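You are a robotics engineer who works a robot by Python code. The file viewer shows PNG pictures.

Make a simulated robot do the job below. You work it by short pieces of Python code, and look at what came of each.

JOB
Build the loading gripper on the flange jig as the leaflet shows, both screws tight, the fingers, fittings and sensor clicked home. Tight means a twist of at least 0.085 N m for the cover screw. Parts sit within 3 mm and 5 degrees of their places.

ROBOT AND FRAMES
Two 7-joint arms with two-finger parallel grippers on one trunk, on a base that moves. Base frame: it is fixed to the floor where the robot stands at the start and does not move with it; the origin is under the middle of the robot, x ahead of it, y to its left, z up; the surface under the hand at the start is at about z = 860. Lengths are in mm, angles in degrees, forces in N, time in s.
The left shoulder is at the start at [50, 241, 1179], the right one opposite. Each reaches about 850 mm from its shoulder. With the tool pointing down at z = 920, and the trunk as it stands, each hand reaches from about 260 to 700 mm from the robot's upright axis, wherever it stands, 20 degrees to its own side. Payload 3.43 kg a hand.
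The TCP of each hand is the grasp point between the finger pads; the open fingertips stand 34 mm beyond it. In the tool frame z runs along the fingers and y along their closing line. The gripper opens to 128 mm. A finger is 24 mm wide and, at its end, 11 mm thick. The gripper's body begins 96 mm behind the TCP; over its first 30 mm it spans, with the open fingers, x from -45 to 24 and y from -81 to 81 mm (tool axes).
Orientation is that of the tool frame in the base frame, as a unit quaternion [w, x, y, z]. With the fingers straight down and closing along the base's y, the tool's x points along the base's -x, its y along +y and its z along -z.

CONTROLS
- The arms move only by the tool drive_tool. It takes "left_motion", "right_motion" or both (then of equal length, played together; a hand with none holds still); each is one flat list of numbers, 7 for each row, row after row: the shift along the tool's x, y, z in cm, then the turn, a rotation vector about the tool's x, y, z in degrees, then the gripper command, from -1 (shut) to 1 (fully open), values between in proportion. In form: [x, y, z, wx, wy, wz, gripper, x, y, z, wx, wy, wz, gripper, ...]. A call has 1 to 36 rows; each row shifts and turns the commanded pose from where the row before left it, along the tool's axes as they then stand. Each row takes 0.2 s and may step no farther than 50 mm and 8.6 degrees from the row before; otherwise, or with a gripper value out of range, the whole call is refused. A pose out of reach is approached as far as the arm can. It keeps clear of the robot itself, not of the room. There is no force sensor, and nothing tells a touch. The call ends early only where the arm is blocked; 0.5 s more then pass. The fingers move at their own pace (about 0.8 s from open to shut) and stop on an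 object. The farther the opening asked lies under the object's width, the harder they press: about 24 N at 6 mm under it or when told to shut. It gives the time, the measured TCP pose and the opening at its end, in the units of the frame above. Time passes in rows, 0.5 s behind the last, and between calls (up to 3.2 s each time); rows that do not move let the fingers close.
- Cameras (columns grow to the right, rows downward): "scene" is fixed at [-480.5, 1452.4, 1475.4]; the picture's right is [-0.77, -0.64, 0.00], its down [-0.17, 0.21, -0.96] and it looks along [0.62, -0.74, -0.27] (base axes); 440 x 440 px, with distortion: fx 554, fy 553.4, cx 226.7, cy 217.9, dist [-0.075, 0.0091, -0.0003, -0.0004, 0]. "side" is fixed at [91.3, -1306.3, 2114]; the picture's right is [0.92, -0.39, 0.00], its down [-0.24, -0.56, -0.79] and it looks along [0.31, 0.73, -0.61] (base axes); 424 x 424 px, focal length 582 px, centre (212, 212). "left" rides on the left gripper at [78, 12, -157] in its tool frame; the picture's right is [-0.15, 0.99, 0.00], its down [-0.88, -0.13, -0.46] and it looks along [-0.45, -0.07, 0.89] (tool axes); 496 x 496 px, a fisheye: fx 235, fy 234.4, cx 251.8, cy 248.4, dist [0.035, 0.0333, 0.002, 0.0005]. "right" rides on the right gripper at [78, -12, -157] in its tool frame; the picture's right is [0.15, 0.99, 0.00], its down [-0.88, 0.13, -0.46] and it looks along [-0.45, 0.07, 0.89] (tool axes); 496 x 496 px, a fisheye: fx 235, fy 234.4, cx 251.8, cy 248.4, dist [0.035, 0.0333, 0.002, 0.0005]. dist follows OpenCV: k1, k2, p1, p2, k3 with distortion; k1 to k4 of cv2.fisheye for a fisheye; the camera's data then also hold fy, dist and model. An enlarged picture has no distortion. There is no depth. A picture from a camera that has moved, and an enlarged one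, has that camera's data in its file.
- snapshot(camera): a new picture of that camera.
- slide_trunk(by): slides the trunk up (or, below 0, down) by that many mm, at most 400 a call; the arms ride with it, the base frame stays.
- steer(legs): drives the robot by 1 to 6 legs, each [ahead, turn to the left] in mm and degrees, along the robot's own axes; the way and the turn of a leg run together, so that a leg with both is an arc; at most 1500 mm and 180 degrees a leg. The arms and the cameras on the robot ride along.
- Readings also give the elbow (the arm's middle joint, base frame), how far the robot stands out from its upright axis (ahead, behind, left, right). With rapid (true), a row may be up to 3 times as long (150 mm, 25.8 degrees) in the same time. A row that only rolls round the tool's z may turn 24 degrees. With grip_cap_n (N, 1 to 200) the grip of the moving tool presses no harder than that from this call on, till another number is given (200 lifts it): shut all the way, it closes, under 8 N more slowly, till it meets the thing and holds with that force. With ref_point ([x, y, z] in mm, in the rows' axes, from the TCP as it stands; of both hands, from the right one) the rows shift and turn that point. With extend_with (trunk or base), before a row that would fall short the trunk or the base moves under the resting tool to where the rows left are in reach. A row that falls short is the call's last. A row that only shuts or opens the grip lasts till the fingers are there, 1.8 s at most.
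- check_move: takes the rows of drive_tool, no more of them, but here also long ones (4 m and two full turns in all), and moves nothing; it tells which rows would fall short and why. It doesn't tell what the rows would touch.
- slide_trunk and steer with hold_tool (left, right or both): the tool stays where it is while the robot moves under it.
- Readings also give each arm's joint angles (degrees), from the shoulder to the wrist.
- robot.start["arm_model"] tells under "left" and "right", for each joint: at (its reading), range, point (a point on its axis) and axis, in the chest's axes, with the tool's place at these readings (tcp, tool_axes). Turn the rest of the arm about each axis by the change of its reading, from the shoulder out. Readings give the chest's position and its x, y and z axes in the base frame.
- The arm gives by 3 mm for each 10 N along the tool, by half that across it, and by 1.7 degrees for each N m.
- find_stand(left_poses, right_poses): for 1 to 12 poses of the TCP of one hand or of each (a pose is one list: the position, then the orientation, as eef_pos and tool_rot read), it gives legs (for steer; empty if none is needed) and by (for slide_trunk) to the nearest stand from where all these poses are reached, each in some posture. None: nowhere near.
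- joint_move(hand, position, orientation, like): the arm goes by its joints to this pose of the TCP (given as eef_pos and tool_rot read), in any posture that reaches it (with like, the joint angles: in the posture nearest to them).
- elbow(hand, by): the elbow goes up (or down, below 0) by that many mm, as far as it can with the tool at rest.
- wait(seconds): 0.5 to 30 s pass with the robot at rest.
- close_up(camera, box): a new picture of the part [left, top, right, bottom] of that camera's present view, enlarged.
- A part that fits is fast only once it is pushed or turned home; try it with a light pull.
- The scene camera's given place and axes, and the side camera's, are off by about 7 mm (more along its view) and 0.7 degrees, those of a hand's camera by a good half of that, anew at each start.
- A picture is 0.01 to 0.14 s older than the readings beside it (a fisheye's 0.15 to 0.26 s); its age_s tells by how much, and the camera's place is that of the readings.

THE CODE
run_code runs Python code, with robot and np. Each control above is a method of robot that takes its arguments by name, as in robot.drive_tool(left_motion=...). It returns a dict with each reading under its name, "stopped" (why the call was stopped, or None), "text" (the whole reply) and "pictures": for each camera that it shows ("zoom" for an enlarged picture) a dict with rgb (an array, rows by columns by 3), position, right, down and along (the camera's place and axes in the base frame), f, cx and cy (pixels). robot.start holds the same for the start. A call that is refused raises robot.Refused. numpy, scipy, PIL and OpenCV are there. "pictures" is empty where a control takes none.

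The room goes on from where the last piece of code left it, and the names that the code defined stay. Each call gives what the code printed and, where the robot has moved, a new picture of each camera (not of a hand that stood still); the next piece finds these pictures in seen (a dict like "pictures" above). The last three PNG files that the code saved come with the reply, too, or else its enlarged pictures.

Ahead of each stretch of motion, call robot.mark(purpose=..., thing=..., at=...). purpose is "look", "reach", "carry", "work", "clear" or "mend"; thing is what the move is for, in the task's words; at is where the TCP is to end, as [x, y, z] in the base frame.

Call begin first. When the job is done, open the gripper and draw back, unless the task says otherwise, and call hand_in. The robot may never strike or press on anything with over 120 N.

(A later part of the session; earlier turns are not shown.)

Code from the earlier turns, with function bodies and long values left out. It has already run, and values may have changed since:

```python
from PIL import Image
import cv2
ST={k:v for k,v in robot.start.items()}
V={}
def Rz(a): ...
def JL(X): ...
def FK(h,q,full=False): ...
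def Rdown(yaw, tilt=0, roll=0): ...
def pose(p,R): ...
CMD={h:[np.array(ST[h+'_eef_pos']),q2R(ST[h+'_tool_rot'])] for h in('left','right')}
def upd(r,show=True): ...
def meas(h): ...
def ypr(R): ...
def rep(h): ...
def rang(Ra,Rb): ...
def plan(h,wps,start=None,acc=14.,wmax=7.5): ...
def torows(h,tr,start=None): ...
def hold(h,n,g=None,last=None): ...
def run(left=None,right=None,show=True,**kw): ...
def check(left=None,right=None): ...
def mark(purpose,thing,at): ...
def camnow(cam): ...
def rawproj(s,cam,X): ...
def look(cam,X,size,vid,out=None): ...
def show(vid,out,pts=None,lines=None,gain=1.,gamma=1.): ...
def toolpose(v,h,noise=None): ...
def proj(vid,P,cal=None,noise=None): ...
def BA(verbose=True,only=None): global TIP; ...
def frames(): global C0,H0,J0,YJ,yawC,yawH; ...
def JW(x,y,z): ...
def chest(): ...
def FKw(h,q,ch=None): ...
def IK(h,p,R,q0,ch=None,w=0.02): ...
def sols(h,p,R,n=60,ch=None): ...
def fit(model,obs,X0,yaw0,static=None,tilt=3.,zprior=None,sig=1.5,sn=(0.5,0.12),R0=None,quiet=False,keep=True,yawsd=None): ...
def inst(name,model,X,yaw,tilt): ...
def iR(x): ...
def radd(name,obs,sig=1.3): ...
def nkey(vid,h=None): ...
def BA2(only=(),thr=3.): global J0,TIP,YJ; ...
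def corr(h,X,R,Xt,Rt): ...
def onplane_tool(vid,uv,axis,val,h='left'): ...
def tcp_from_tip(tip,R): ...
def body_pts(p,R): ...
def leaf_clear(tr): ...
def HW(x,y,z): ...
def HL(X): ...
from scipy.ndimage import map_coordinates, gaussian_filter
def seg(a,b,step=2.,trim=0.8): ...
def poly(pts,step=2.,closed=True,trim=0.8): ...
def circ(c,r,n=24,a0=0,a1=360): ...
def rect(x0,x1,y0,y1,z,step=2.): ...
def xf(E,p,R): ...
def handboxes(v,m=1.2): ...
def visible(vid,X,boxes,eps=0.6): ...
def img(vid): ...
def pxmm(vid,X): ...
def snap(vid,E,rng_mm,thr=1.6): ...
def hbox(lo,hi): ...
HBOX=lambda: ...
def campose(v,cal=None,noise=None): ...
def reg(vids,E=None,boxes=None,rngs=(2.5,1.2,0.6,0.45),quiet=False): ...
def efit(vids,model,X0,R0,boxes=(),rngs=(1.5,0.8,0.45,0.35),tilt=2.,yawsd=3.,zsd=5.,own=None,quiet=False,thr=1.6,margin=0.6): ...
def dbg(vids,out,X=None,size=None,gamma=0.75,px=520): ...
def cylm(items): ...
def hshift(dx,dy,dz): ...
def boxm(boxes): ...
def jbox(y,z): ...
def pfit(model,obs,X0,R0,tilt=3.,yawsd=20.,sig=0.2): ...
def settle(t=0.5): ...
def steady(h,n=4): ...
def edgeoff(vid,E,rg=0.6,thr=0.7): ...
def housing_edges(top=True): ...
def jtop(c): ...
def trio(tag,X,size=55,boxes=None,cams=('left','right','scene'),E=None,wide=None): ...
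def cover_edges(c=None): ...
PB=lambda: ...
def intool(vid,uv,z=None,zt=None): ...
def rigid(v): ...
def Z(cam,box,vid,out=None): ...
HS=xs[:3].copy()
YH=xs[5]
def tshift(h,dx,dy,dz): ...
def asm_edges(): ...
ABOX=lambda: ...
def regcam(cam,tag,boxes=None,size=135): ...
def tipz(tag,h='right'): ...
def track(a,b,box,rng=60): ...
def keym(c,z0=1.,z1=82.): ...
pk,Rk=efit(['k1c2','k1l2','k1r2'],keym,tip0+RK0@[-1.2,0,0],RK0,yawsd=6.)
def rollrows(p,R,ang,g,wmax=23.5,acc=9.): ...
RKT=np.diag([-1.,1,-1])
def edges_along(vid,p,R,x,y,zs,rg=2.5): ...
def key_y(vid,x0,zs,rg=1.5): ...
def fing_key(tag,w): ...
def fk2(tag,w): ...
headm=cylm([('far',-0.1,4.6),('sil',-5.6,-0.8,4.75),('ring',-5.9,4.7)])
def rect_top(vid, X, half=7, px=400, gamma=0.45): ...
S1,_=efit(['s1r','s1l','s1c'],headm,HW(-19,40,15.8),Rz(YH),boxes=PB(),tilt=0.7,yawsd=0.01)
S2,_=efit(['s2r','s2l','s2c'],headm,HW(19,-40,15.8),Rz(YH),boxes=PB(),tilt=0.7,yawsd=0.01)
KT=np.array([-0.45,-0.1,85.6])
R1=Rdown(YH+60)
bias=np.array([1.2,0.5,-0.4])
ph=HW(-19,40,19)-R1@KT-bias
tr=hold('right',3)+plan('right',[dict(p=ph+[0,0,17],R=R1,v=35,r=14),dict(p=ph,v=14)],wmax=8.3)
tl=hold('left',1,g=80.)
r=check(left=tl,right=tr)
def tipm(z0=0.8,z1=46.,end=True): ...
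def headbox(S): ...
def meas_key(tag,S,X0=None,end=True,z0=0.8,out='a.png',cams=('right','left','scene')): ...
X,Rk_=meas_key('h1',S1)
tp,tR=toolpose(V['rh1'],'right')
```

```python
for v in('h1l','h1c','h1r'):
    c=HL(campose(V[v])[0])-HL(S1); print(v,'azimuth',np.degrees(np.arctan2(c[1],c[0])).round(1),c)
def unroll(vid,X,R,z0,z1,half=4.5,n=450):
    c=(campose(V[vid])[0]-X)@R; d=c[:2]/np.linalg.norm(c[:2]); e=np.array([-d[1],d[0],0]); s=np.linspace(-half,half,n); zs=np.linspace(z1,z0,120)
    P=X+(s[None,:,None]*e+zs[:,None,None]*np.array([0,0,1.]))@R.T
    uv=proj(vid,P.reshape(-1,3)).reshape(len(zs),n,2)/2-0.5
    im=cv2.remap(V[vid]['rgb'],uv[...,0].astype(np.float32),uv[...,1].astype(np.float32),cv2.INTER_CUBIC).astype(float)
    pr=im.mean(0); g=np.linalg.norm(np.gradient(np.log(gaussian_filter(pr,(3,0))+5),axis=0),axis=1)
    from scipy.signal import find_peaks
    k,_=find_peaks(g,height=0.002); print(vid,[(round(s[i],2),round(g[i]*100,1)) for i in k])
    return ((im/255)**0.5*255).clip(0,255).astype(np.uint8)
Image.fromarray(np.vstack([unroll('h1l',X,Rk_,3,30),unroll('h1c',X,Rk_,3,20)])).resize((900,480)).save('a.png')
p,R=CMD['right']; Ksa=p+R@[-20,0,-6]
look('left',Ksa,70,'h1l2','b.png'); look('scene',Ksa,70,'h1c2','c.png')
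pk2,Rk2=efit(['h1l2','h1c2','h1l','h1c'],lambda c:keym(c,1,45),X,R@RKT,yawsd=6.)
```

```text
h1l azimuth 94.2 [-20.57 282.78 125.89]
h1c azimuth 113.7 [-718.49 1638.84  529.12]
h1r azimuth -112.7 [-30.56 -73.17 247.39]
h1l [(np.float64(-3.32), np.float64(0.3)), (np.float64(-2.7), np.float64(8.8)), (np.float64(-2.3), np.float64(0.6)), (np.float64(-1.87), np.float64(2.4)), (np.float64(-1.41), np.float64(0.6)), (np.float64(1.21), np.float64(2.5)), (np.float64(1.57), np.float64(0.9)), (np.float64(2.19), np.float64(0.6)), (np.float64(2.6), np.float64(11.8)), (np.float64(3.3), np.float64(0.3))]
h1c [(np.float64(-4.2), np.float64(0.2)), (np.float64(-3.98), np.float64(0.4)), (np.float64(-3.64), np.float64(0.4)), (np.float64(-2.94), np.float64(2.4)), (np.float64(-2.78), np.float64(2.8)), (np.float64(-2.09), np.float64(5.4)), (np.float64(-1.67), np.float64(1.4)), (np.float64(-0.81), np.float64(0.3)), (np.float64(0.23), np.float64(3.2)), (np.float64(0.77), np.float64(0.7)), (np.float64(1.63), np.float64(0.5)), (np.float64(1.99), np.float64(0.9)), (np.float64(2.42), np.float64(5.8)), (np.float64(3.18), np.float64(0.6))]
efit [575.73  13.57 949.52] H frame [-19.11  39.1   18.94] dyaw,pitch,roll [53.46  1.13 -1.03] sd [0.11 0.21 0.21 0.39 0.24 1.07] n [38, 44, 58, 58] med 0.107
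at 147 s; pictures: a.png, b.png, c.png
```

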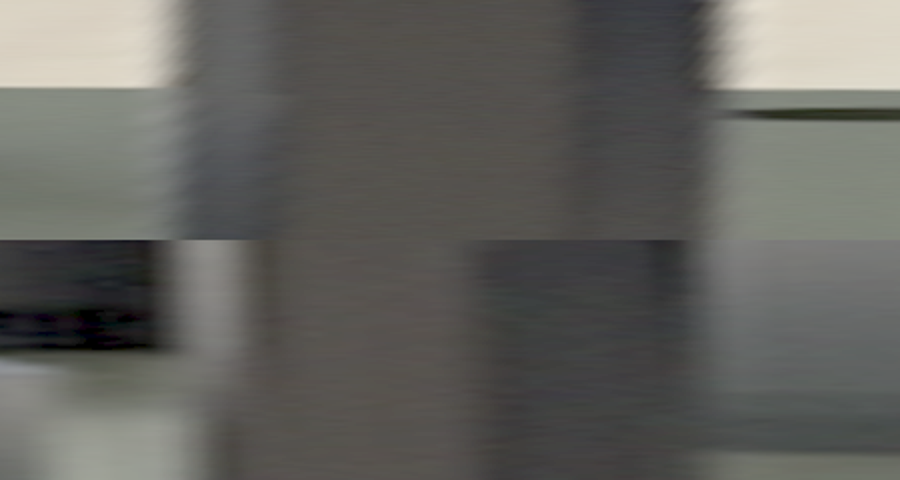

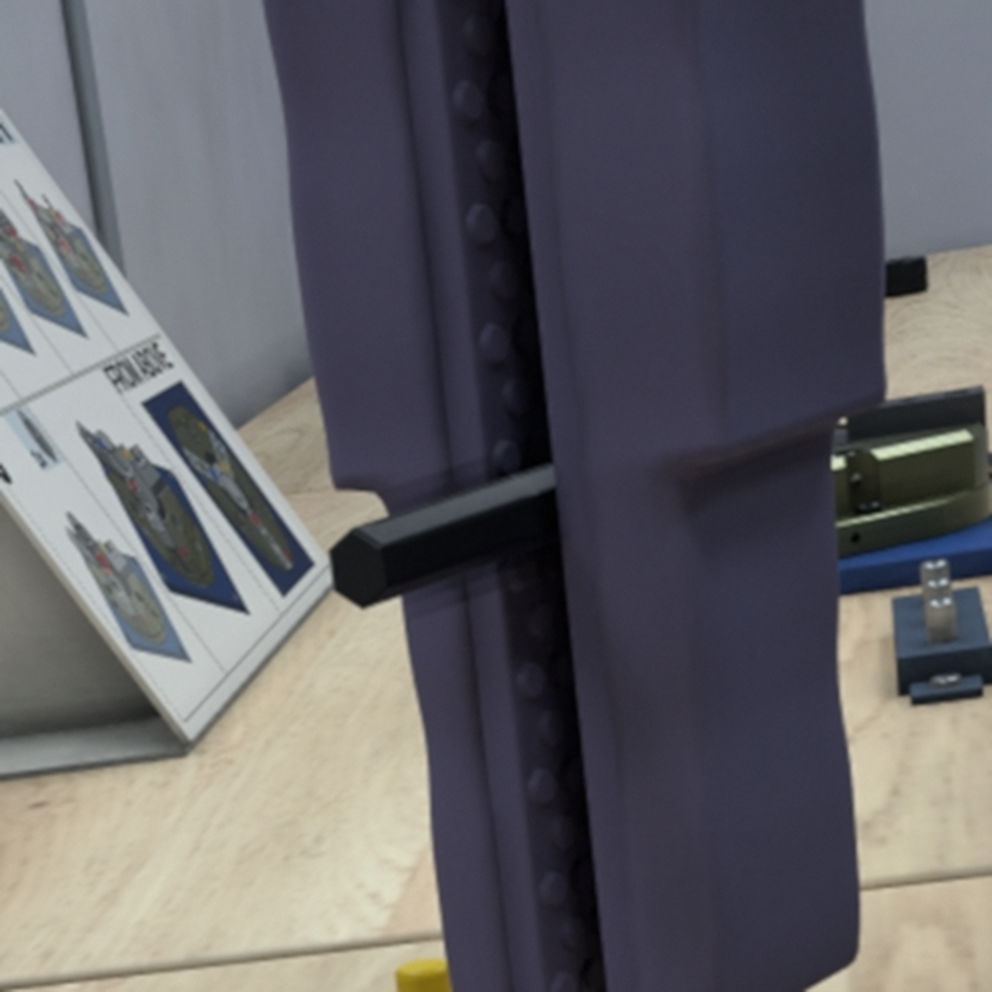

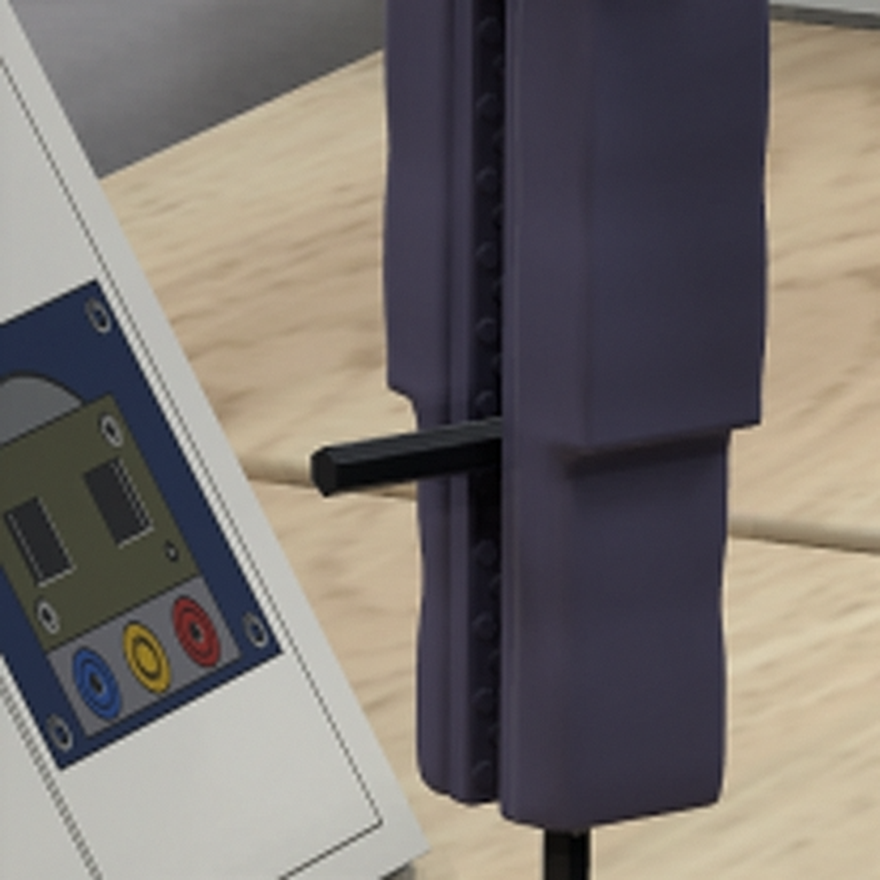

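```python
KT=np.array([-0.6,-0.15,85.9])
p0,R0=CMD['right']; pa=p0+hshift(0.4,0.1,0)
tr=[(pa+[0,0,-1.2],R0,0.),(pa+[0,0,-3.2],R0,0.),(pa+[0,0,-5.2],R0,0.),(pa+[0,0,-6.7],R0,0.)]
mark('work','cover screw',tr[-1][0])
Z('scene',[244,186,276,218],'f0')
run(right=tr); settle(0.5)
Z('scene',[244,186,276,218],'f1')
X1,_=meas_key('i1',S1,X0=X+hshift(0.4,0.1,-6.3),end=False,z0=5.)
look('left',HW(-19,40,38),75,'i1l2','b.png'); show('f1','c.png')
tp1,_=toolpose(V['ri1'],'right'); print('hand moved',((tp1-tp)@Rz(YH)).round(2))
```

```text
right t 148.4 p [ 575.2   15.  1028.5] ypr [72.34 -0.23 -0.12] w 4.6 meas-cmd [ 0.62  1.25 -0.38] [-0.25 -0.04 -0.1 ] q [100.1, 25.6, -85.8, 106.3, -78.6, 95.8, -157.7]
reg ['ri1'] [ 0.44 -0.29  0.78 -0.15  0.03  0.18] n 436 med mm 0.096
reg ['li1'] [-0.82  1.47 -0.97 -0.15  0.06 -0.05] n 338 med mm 0.101
efit [575.57  14.7  942.95] H frame [-19.02  40.25  12.36] dyaw,pitch,roll [59.85  0.03  0.16] sd [0.06 0.13 0.05 0.27 0.11 0.56] n [38, 68, 67] med 0.067
  tip-screw (H axes) [-0.05  0.28 -3.38]  tilt dir (H) deg [ 0.15 -0.05]  true-cmd [ 0.67  0.42 -0.04]
hand moved [ 0.25  0.09 -6.18]
at 149 s; pictures: scene, right, side, a.png, b.png, c.png
```

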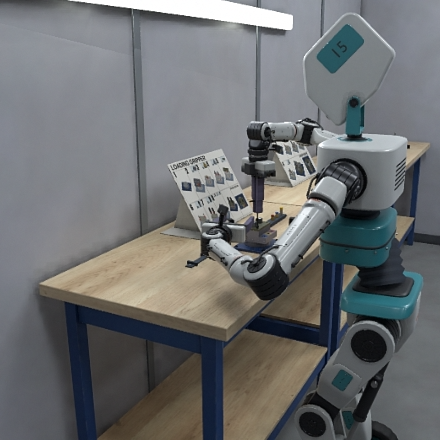

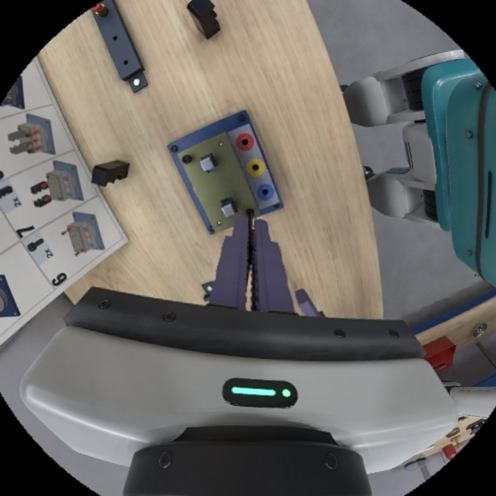

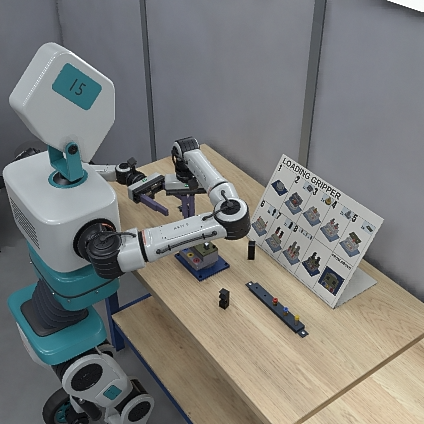

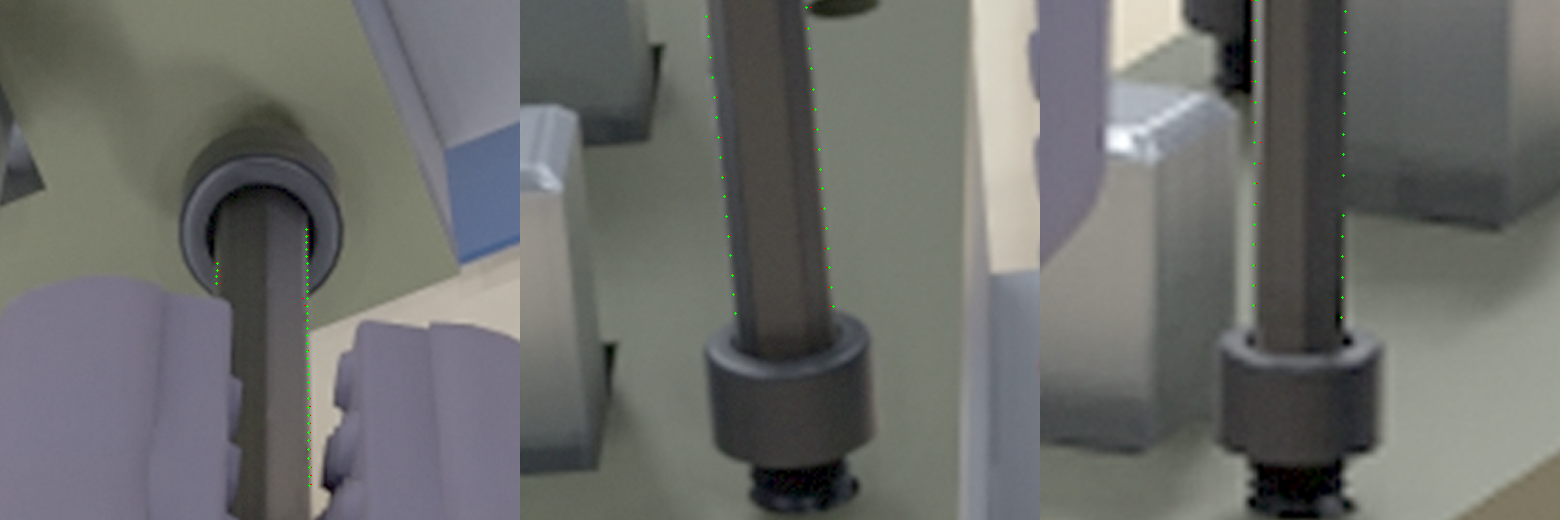

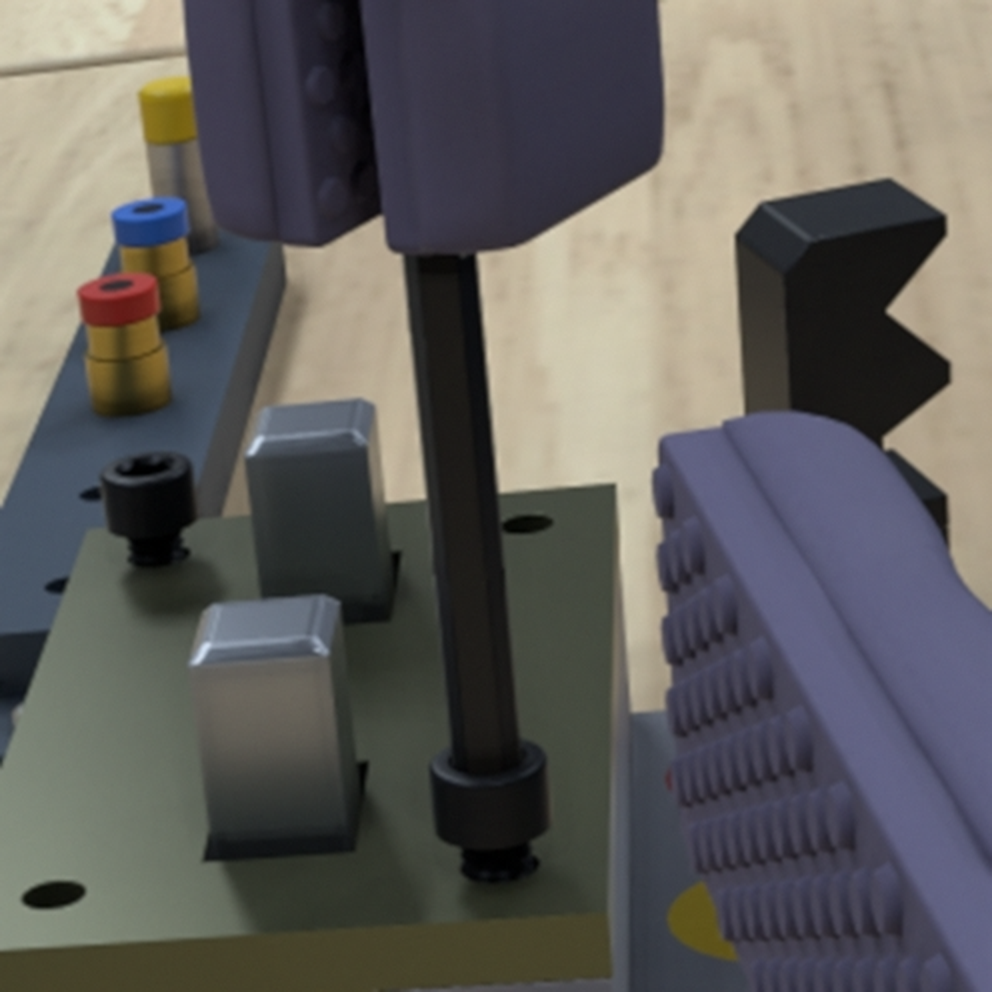

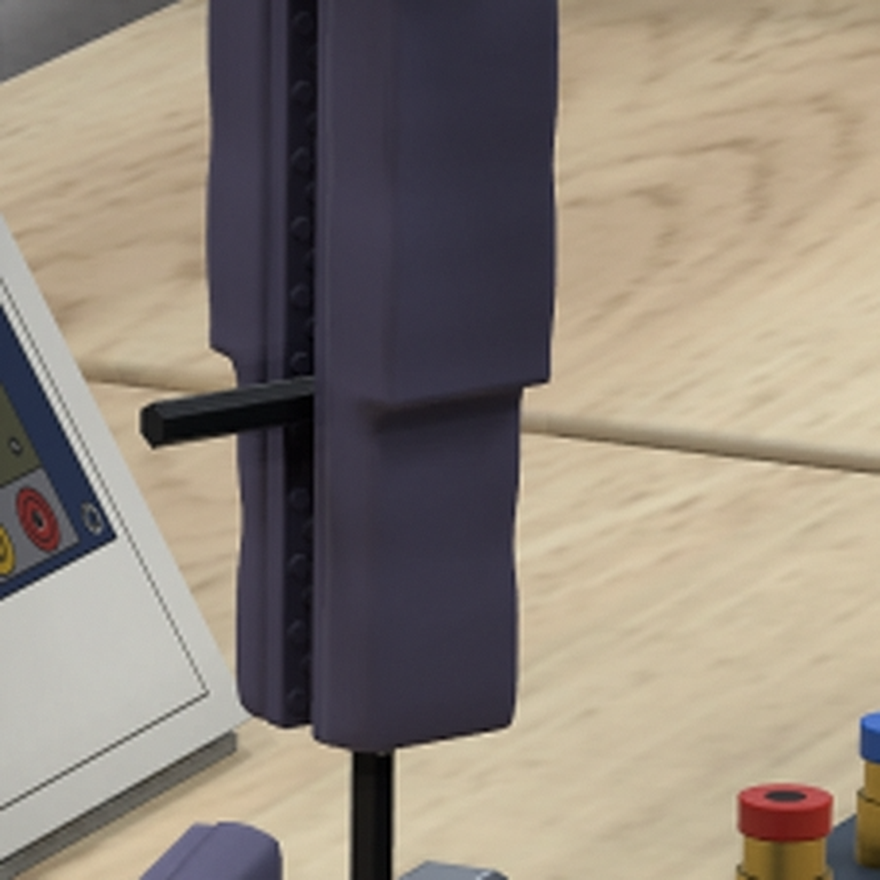

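```python
def stroke(ang,dz=0.,start=None,wmax=23.,acc=9.):
    p,R=start or CMD['right']; tip=p+R@KT
    t=rollrows(p,R,ang,0.,wmax,acc); out=[]; a=0; Rp=R
    for _,R2,g in t:
        a+=rang(Rp,R2); Rp=R2; out.append((tip+[0,0,dz*a/abs(ang)]-R2@KT,R2,0.))
    return out
def headz(tag,S,z,cams=('left','scene'),out='a.png'):
    vs=[]
    for cam in cams:
        regcam(cam,tag); k=dict(left='l',right='r',scene='c',side='s')[cam]; look(cam,S,30,tag+k+'z'); vs.append(tag+k+'z')
    X0=np.r_[S[:2],HS[2]+z]
    Sb,_=efit(vs,cylm([('sil',-5.4,-0.8,4.7),('ring',-5.9,4.7)]),X0,Rz(YH),boxes=PB(),tilt=0.7,yawsd=0.01,rngs=(1.0,0.6,0.4))
    if out: dbg(vs,out,X=X0-[0,0,3],size=22,gamma=0.5)
    return Sb
tr=stroke(150,-0.4)
r=check(right=tr)
mark('work','cover screw',tr[-1][0])
run(right=tr,rapid=True); settle(0.5); TURN1=150
Sb=headz('t1',S1,15.3)
look('right',S1+[0,0,4],30,'t1r','b.png')
```

```text
9 rows: every row is in reach
right t 151.1 p [ 575.5   15.5 1028.1] ypr [-77.66   0.07  -0.09] w 4.6 meas-cmd [ 0.58  0.6  -0.38] [-0.09  0.07 -0.1 ] q [109.9, 25.5, -97.1, 106.3, -72.2, 86.7, -10.0]
reg ['lt1'] [-0.86  1.5  -0.88 -0.17  0.05  0.02] n 337 med mm 0.101
efit [575.84  14.15 945.73] H frame [-18.87  39.65  15.15] dyaw,pitch,roll [ 0.  -0.  -0.1] sd [0.11 0.22 0.11 0.71 0.63 0.01] n [19, 19] med 0.042
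at 152 s; pictures: scene, right, side, a.png, b.png
```

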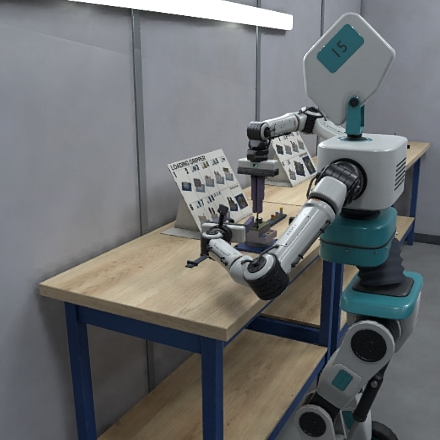

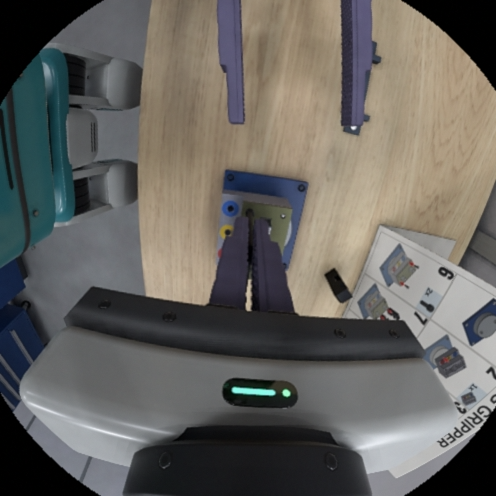

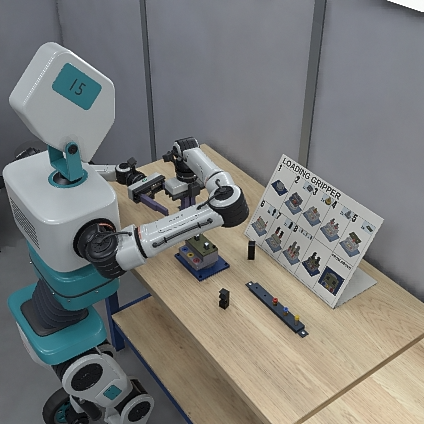

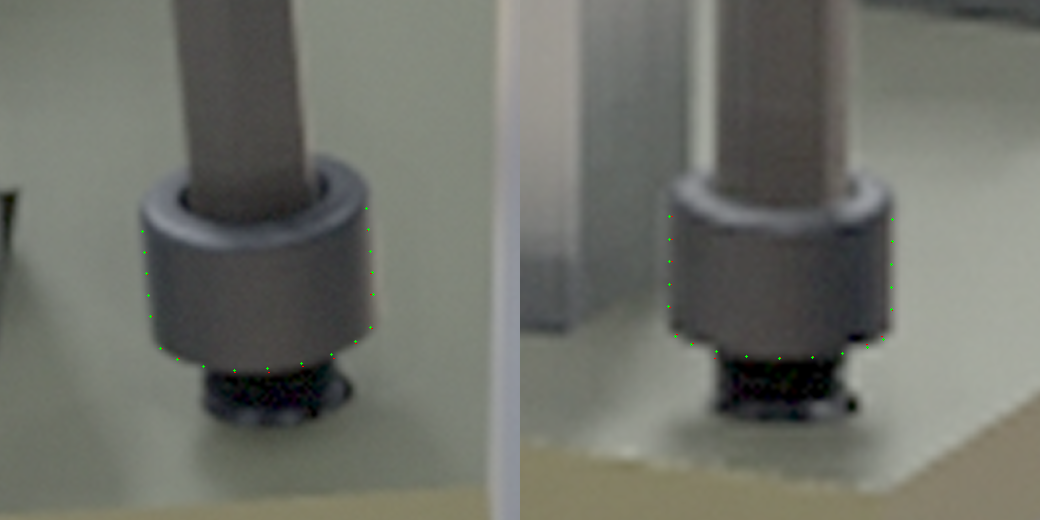

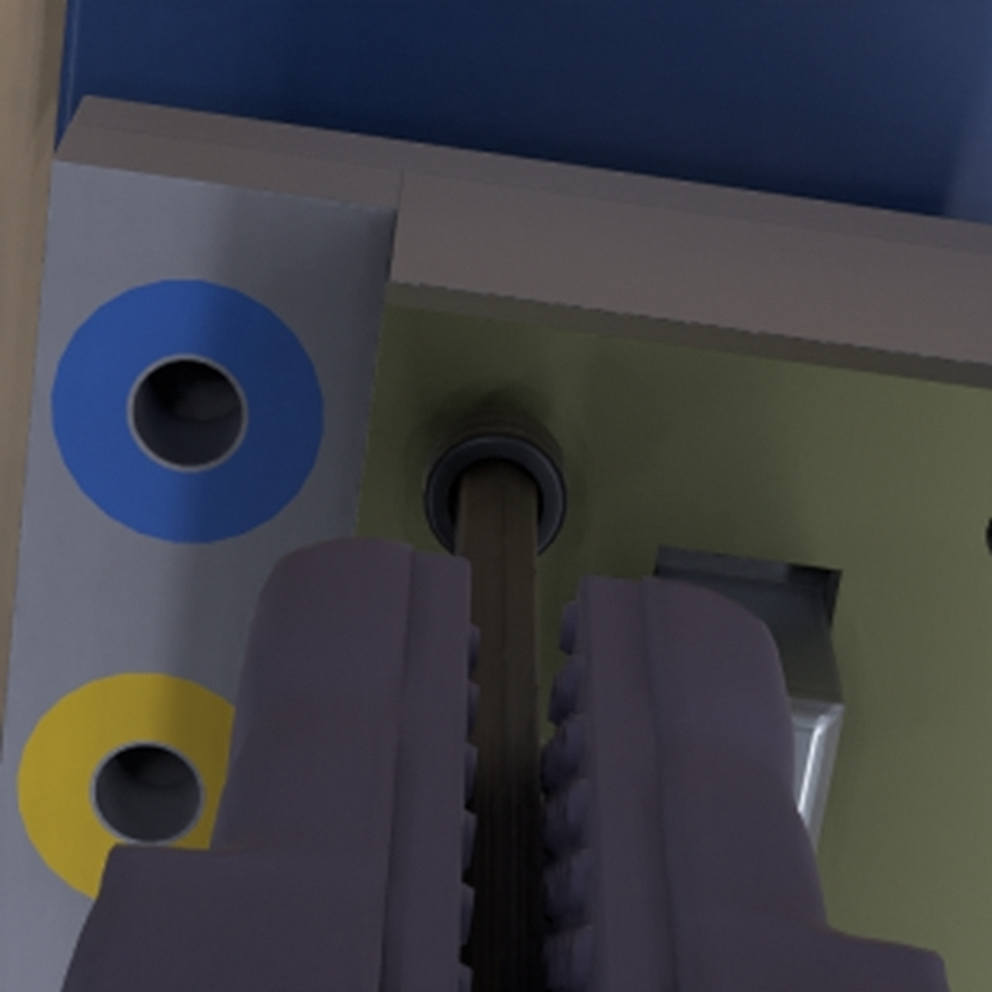

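```python
def last(t): return (t[-1][0],t[-1][1])
def lift(start,dzs):
    p,R=start; return [(p+[0,0,d],R,0.) for d in dzs]
t1=stroke(152,-0.42); t2=lift(last(t1),[0,2.5,5.5,6.0]); t3=stroke(-301.5,0,start=last(t2))
tr=t1+t2+t3
r=check(right=tr)
if 'every row' in r['text']:
    mark('work','cover screw',tr[-1][0])
    run(right=tr,rapid=True); settle(0.5); TURN1+=152
    Sb=headz('t2',S1,14.8,out=None); S1n=np.r_[S1[:2],Sb[2]]
    X,Rk_=meas_key('h2',S1n)
    Image.fromarray(np.hstack([rect_top('h2r',S1n,6,600),rect_top('h2l',S1n,6,600)])).save('b.png')
```

```text
29 rows: every row is in reach
right t 157.7 p [ 575.2   14.7 1033.1] ypr [72.34 -0.14 -0.19] w 4.6 meas-cmd [ 0.62  0.95 -0.96] [-0.19 -0.13  0.4 ] q [100.4, 25.6, -84.9, 106.0, -78.3, 96.6, -157.7]
reg ['lt2'] [-0.84  1.51 -0.83 -0.11  0.07 -0.03] n 331 med mm 0.105
efit [575.85  14.12 945.27] H frame [-18.87  39.62  14.69] dyaw,pitch,roll [ 0.   -0.02 -0.11] sd [0.11 0.22 0.12 0.71 0.64 0.01] n [19, 19] med 0.035
reg ['rh2'] [ 0.77 -0.06  0.11 -0.18  0.16  0.19] n 444 med mm 0.091
reg ['lh2'] [-0.85  1.53 -0.83 -0.11  0.07 -0.03] n 331 med mm 0.103
efit [576.16  14.79 946.51] H frame [-18.43  40.21  15.93] dyaw,pitch,roll [55.71 -0.07  0.14] sd [0.04 0.06 0.05 0.14 0.08 1.03] n [60, 88, 87] med 0.053
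  tip-screw (H axes) [0.54 0.24 1.24]  tilt dir (H) deg [ 0.07 -0.14]  true-cmd [ 1.25  0.51 -1.65]
at 158 s; pictures: scene, right, side, a.png, b.png
```

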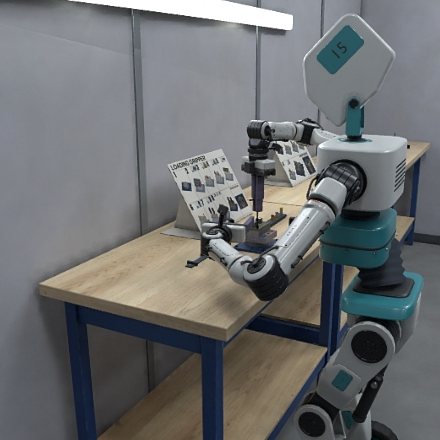

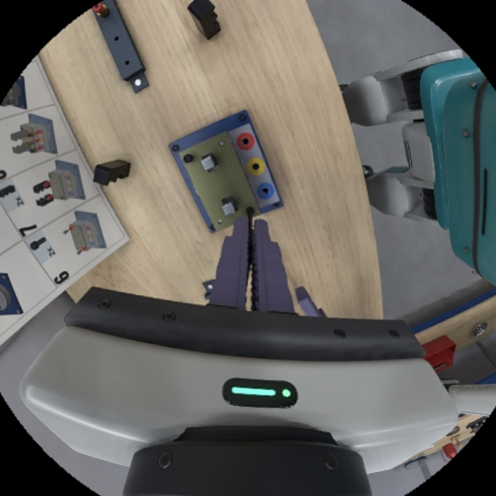

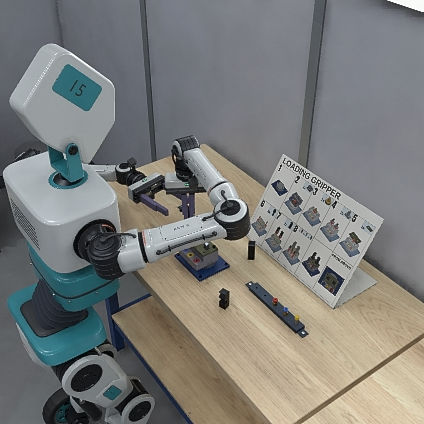

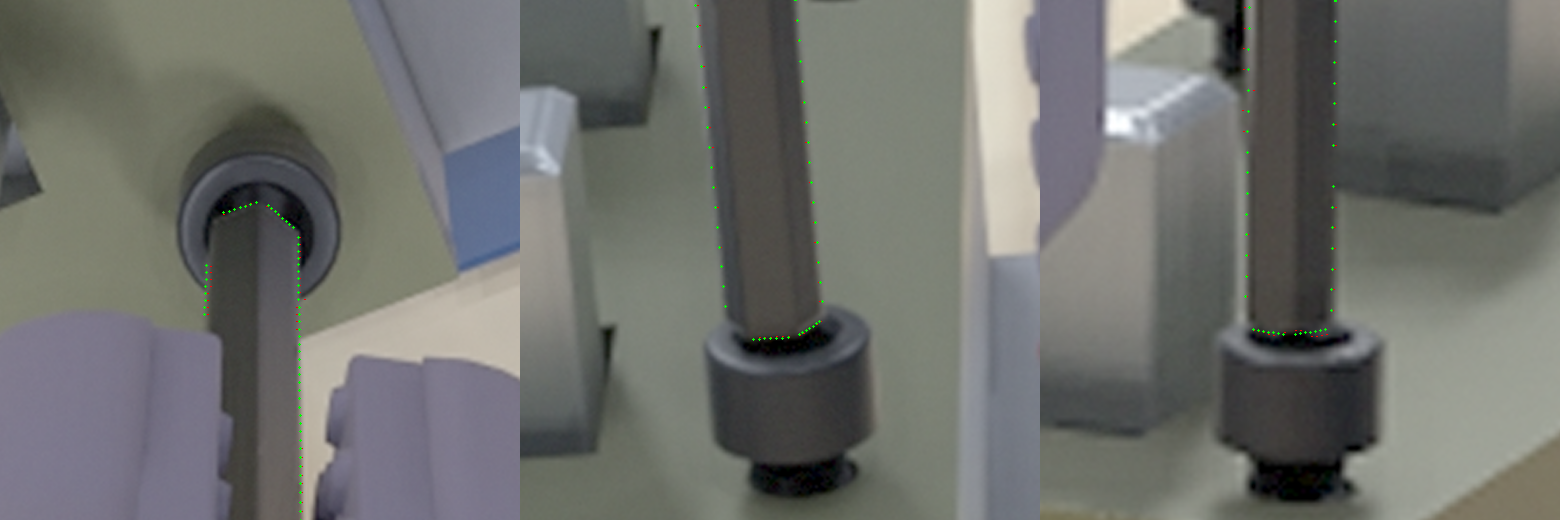

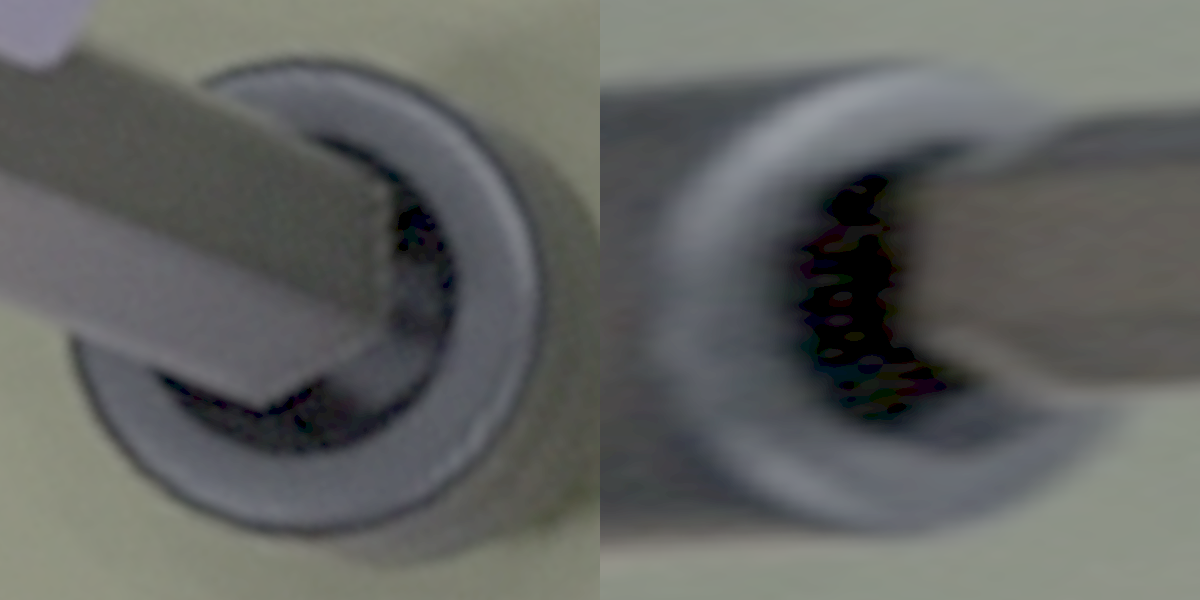

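```python
p0,R0=CMD['right']; pa=p0+hshift(-0.2,-0.05,0)
t0=lift((pa,R0),[-1.5,-3.8,-5.6,-6.1]); t1=stroke(302,-0.88,start=last(t0))
tr=t0+t1; print(len(t1))
mark('work','cover screw',tr[-1][0])
run(right=tr,rapid=True); settle(0.5); TURN1+=300
Sb=headz('t3',S1,13.8)
regcam('right','t3'); tp3,tR3=toolpose(V['rt3'],'right'); print('tip by hand',HL(tp3+tR3@KT), 'head top',HL(Sb))
```

```text
16
right t 162.6 p [ 575.3   14.8 1026.4] ypr [129.95  -0.     0.  ] w 4.6 meas-cmd [ 0.31  1.17 -0.68] [0. 0. 0.] q [122.2, 22.7, -111.4, 106.4, -63.0, 75.5, 137.8]
reg ['lt3'] [-0.85  1.49 -0.83 -0.16  0.02 -0.04] n 334 med mm 0.093
efit [575.83  14.2  944.49] H frame [-18.88  39.7   13.91] dyaw,pitch,roll [-0.    0.06 -0.07] sd [0.11 0.21 0.13 0.7  0.65 0.01] n [19, 19] med 0.055
reg ['rt3'] [ 0.64  0.08  0.35 -0.11  0.01  0.05] n 429 med mm 0.08
tip by hand [-18.69  39.83  10.18] head top [-18.88  39.7   13.91]
at 163 s; pictures: scene, right, side, a.png
```

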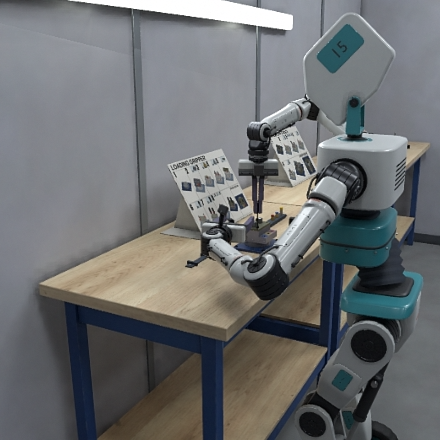

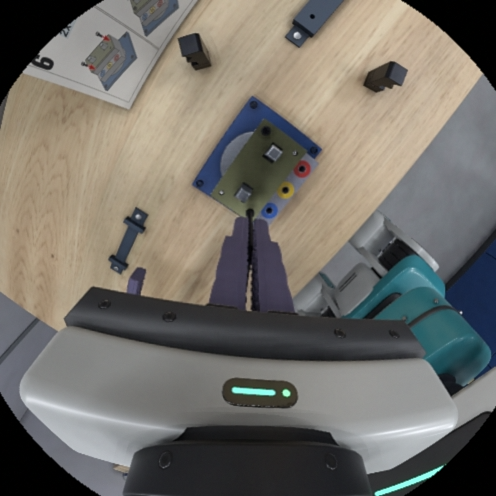

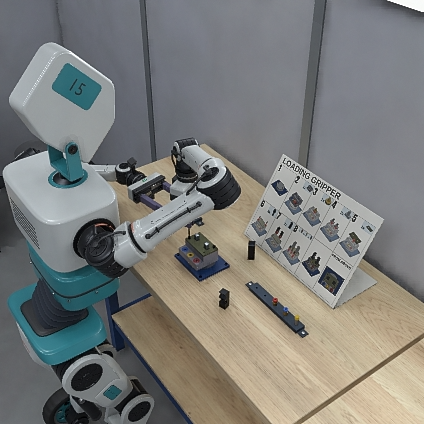

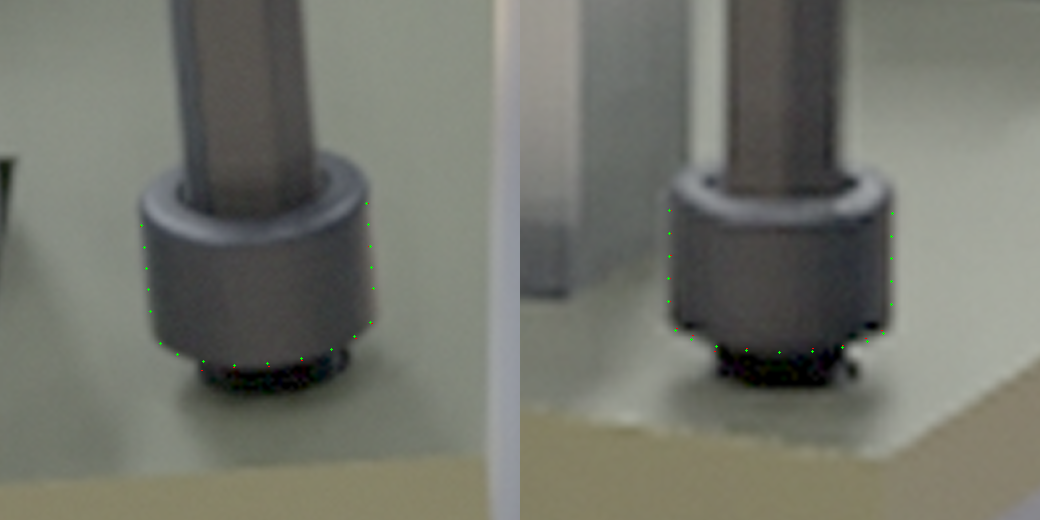

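```python
def cycle(ang=302.,back=302.):
    t0=lift(CMD['right'],[2.5,5.6,6.6]); t1=stroke(-back,0,start=last(t0),wmax=24.,acc=11.)
    t2=lift(last(t1),[-1.6,-4.0,-6.0,-6.6]); t3=stroke(ang,-ang/360,start=last(t2),wmax=24.,acc=11. if ang>200 else 6.) if ang else []
    return t0+t1+t2+t3
def state(tag,S,z,out='a.png'):
    Sb=headz(tag,S,z,out=out); regcam('right',tag); tp,tR=toolpose(V['r'+tag],'right'); t=HL(tp+tR@KT)
    print('>> tip by hand',t,'head top',HL(Sb),'depth',round(HL(Sb)[2]-t[2],2),'w',ST['right_grip_width']); return HL(Sb)[2],HL(Sb)[2]-t[2]
tr=cycle(); print(len(tr))
mark('work','cover screw',tr[-1][0])
run(right=tr,rapid=True); settle(0.5); TURN1+=300
z,dp=state('t4',S1,13.1)
if abs(z-13.1)<0.2 and dp>2.8:
    tr=cycle(); mark('work','cover screw',tr[-1][0])
    run(right=tr,rapid=True); settle(0.5); TURN1+=300
    z,dp=state('t5',S1,12.25,'b.png')
```

```text
37
right t 171.2 p [ 575.9   13.1 1024.7] ypr [129.95   0.3   -0.11] w 4.6 meas-cmd [ 0.91 -0.53 -1.55] [0.3  0.11 0.  ] q [120.5, 23.5, -109.5, 106.6, -64.4, 76.8, 138.6]
reg ['lt4'] [-0.82  1.52 -0.84 -0.16  0.13 -0.  ] n 332 med mm 0.096
efit [575.86  14.12 943.66] H frame [-18.86  39.61  13.07] dyaw,pitch,roll [-0.    0.07 -0.02] sd [0.11 0.2  0.13 0.69 0.66 0.01] n [19, 19] med 0.038
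reg ['rt4'] [ 1.34  0.53  1.1  -0.15  0.03 -0.03] n 427 med mm 0.088
>> tip by hand [-18.78  39.83   9.71] head top [-18.86  39.61  13.07] depth 3.36 w 4.6
right t 179.8 p [ 575.8   14.7 1024.9] ypr [129.95  -0.05   0.1 ] w 4.6 meas-cmd [ 0.81  1.07 -0.51] [-0.1   0.05  0.  ] q [118.8, 23.8, -107.5, 106.4, -65.8, 78.6, 139.2]
reg ['lt5'] [-0.83  1.51 -0.87 -0.14  0.07 -0.05] n 330 med mm 0.096
efit [575.79  14.24 942.76] H frame [-18.91  39.75  12.18] dyaw,pitch,roll [-0.    0.13 -0.04] sd [0.13 0.22 0.12 0.7  0.69 0.01] n [19, 19] med 0.054
reg ['rt5'] [ 1.38  0.44  0.04 -0.15  0.12  0.09] n 424 med mm 0.077
>> tip by hand [-18.61  39.7    8.53] head top [-18.91  39.75  12.18] depth 3.65 w 4.6
at 180 s; pictures: scene, side, a.png, b.png
```

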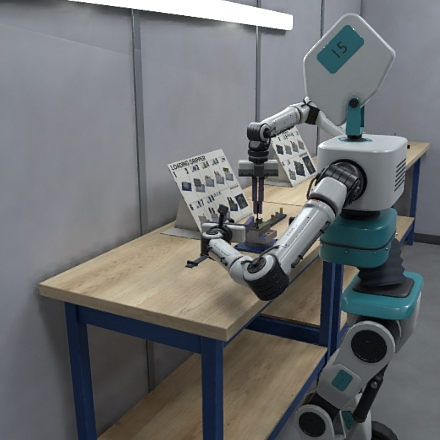

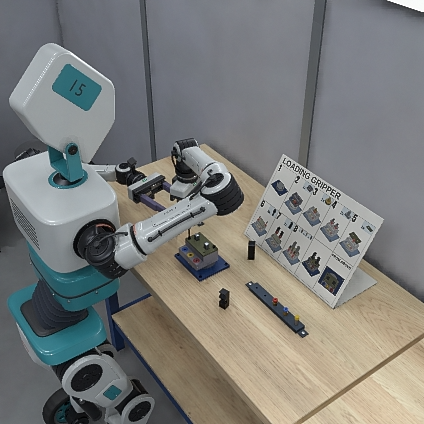

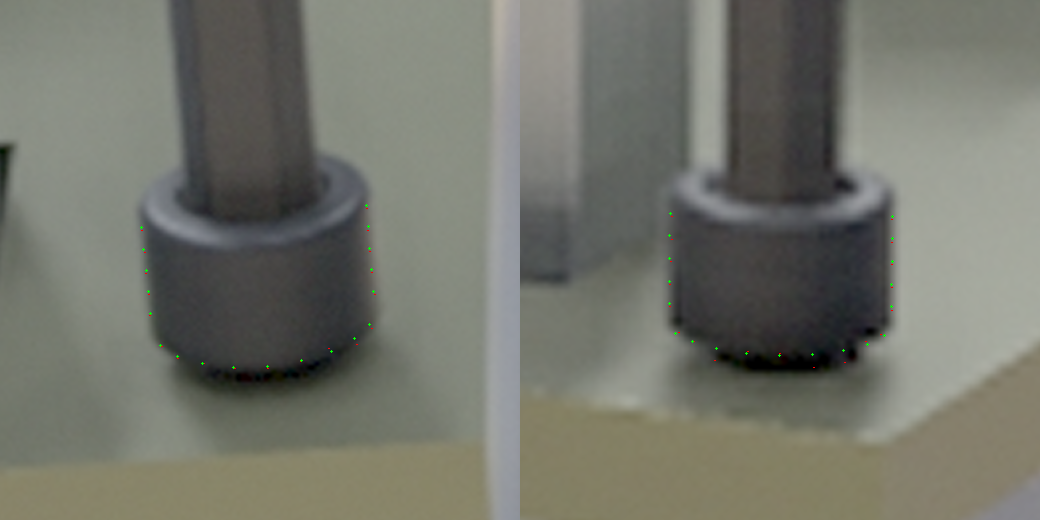

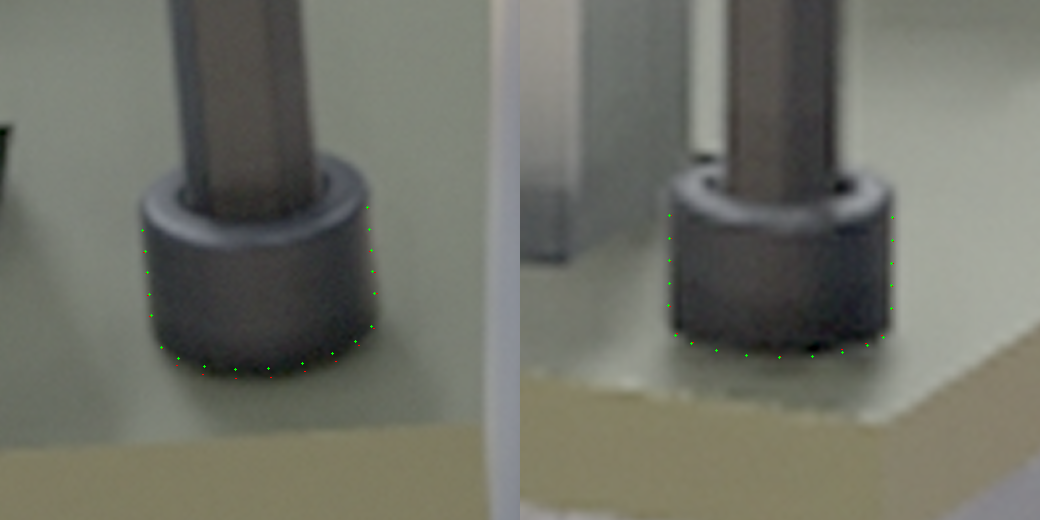

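```python
def shortarm(tag,out=None):
    p,R=CMD['right']; E=p+R@[-30,0,-6]
    look('scene',p+R@[-12,0,-6],70,tag+'c'); look('left',p+R@[-12,0,-6],70,tag+'l')
    if out: 
        ims=[cv2.resize(((V[v]['rgb']/255.)**0.6*255).astype(np.uint8),(700,700),interpolation=cv2.INTER_CUBIC) for v in(tag+'c',tag+'l')]
        Image.fromarray(np.hstack(ims)).save(out)
shortarm('u0','a.png')
mark('work','cover screw',CMD['right'][0])
for i in range(2):
    tr=stroke(13,-0.04,acc=8.)
    run(right=tr,rapid=True); TURN1+=13
    if ST['right_grip_width']>4.85: break
shortarm('u1','b.png')
```

```text
right t 181.2 p [ 575.7   14.6 1024.8] ypr [116.91   0.04   0.16] w 4.6 meas-cmd [ 0.84  1.02 -0.57] [-0.04  0.16 -0.03] q [120.0, 23.5, -108.9, 106.4, -64.8, 77.5, 151.8]
right t 182.2 p [ 575.6   14.4 1024.8] ypr [104.13   0.09   0.07] w 4.6 meas-cmd [ 0.88  0.83 -0.53] [0.07 0.09 0.19] q [121.3, 23.2, -110.3, 106.5, -63.8, 76.3, 164.1]
at 182 s; pictures: scene, right, side, a.png, b.png
```

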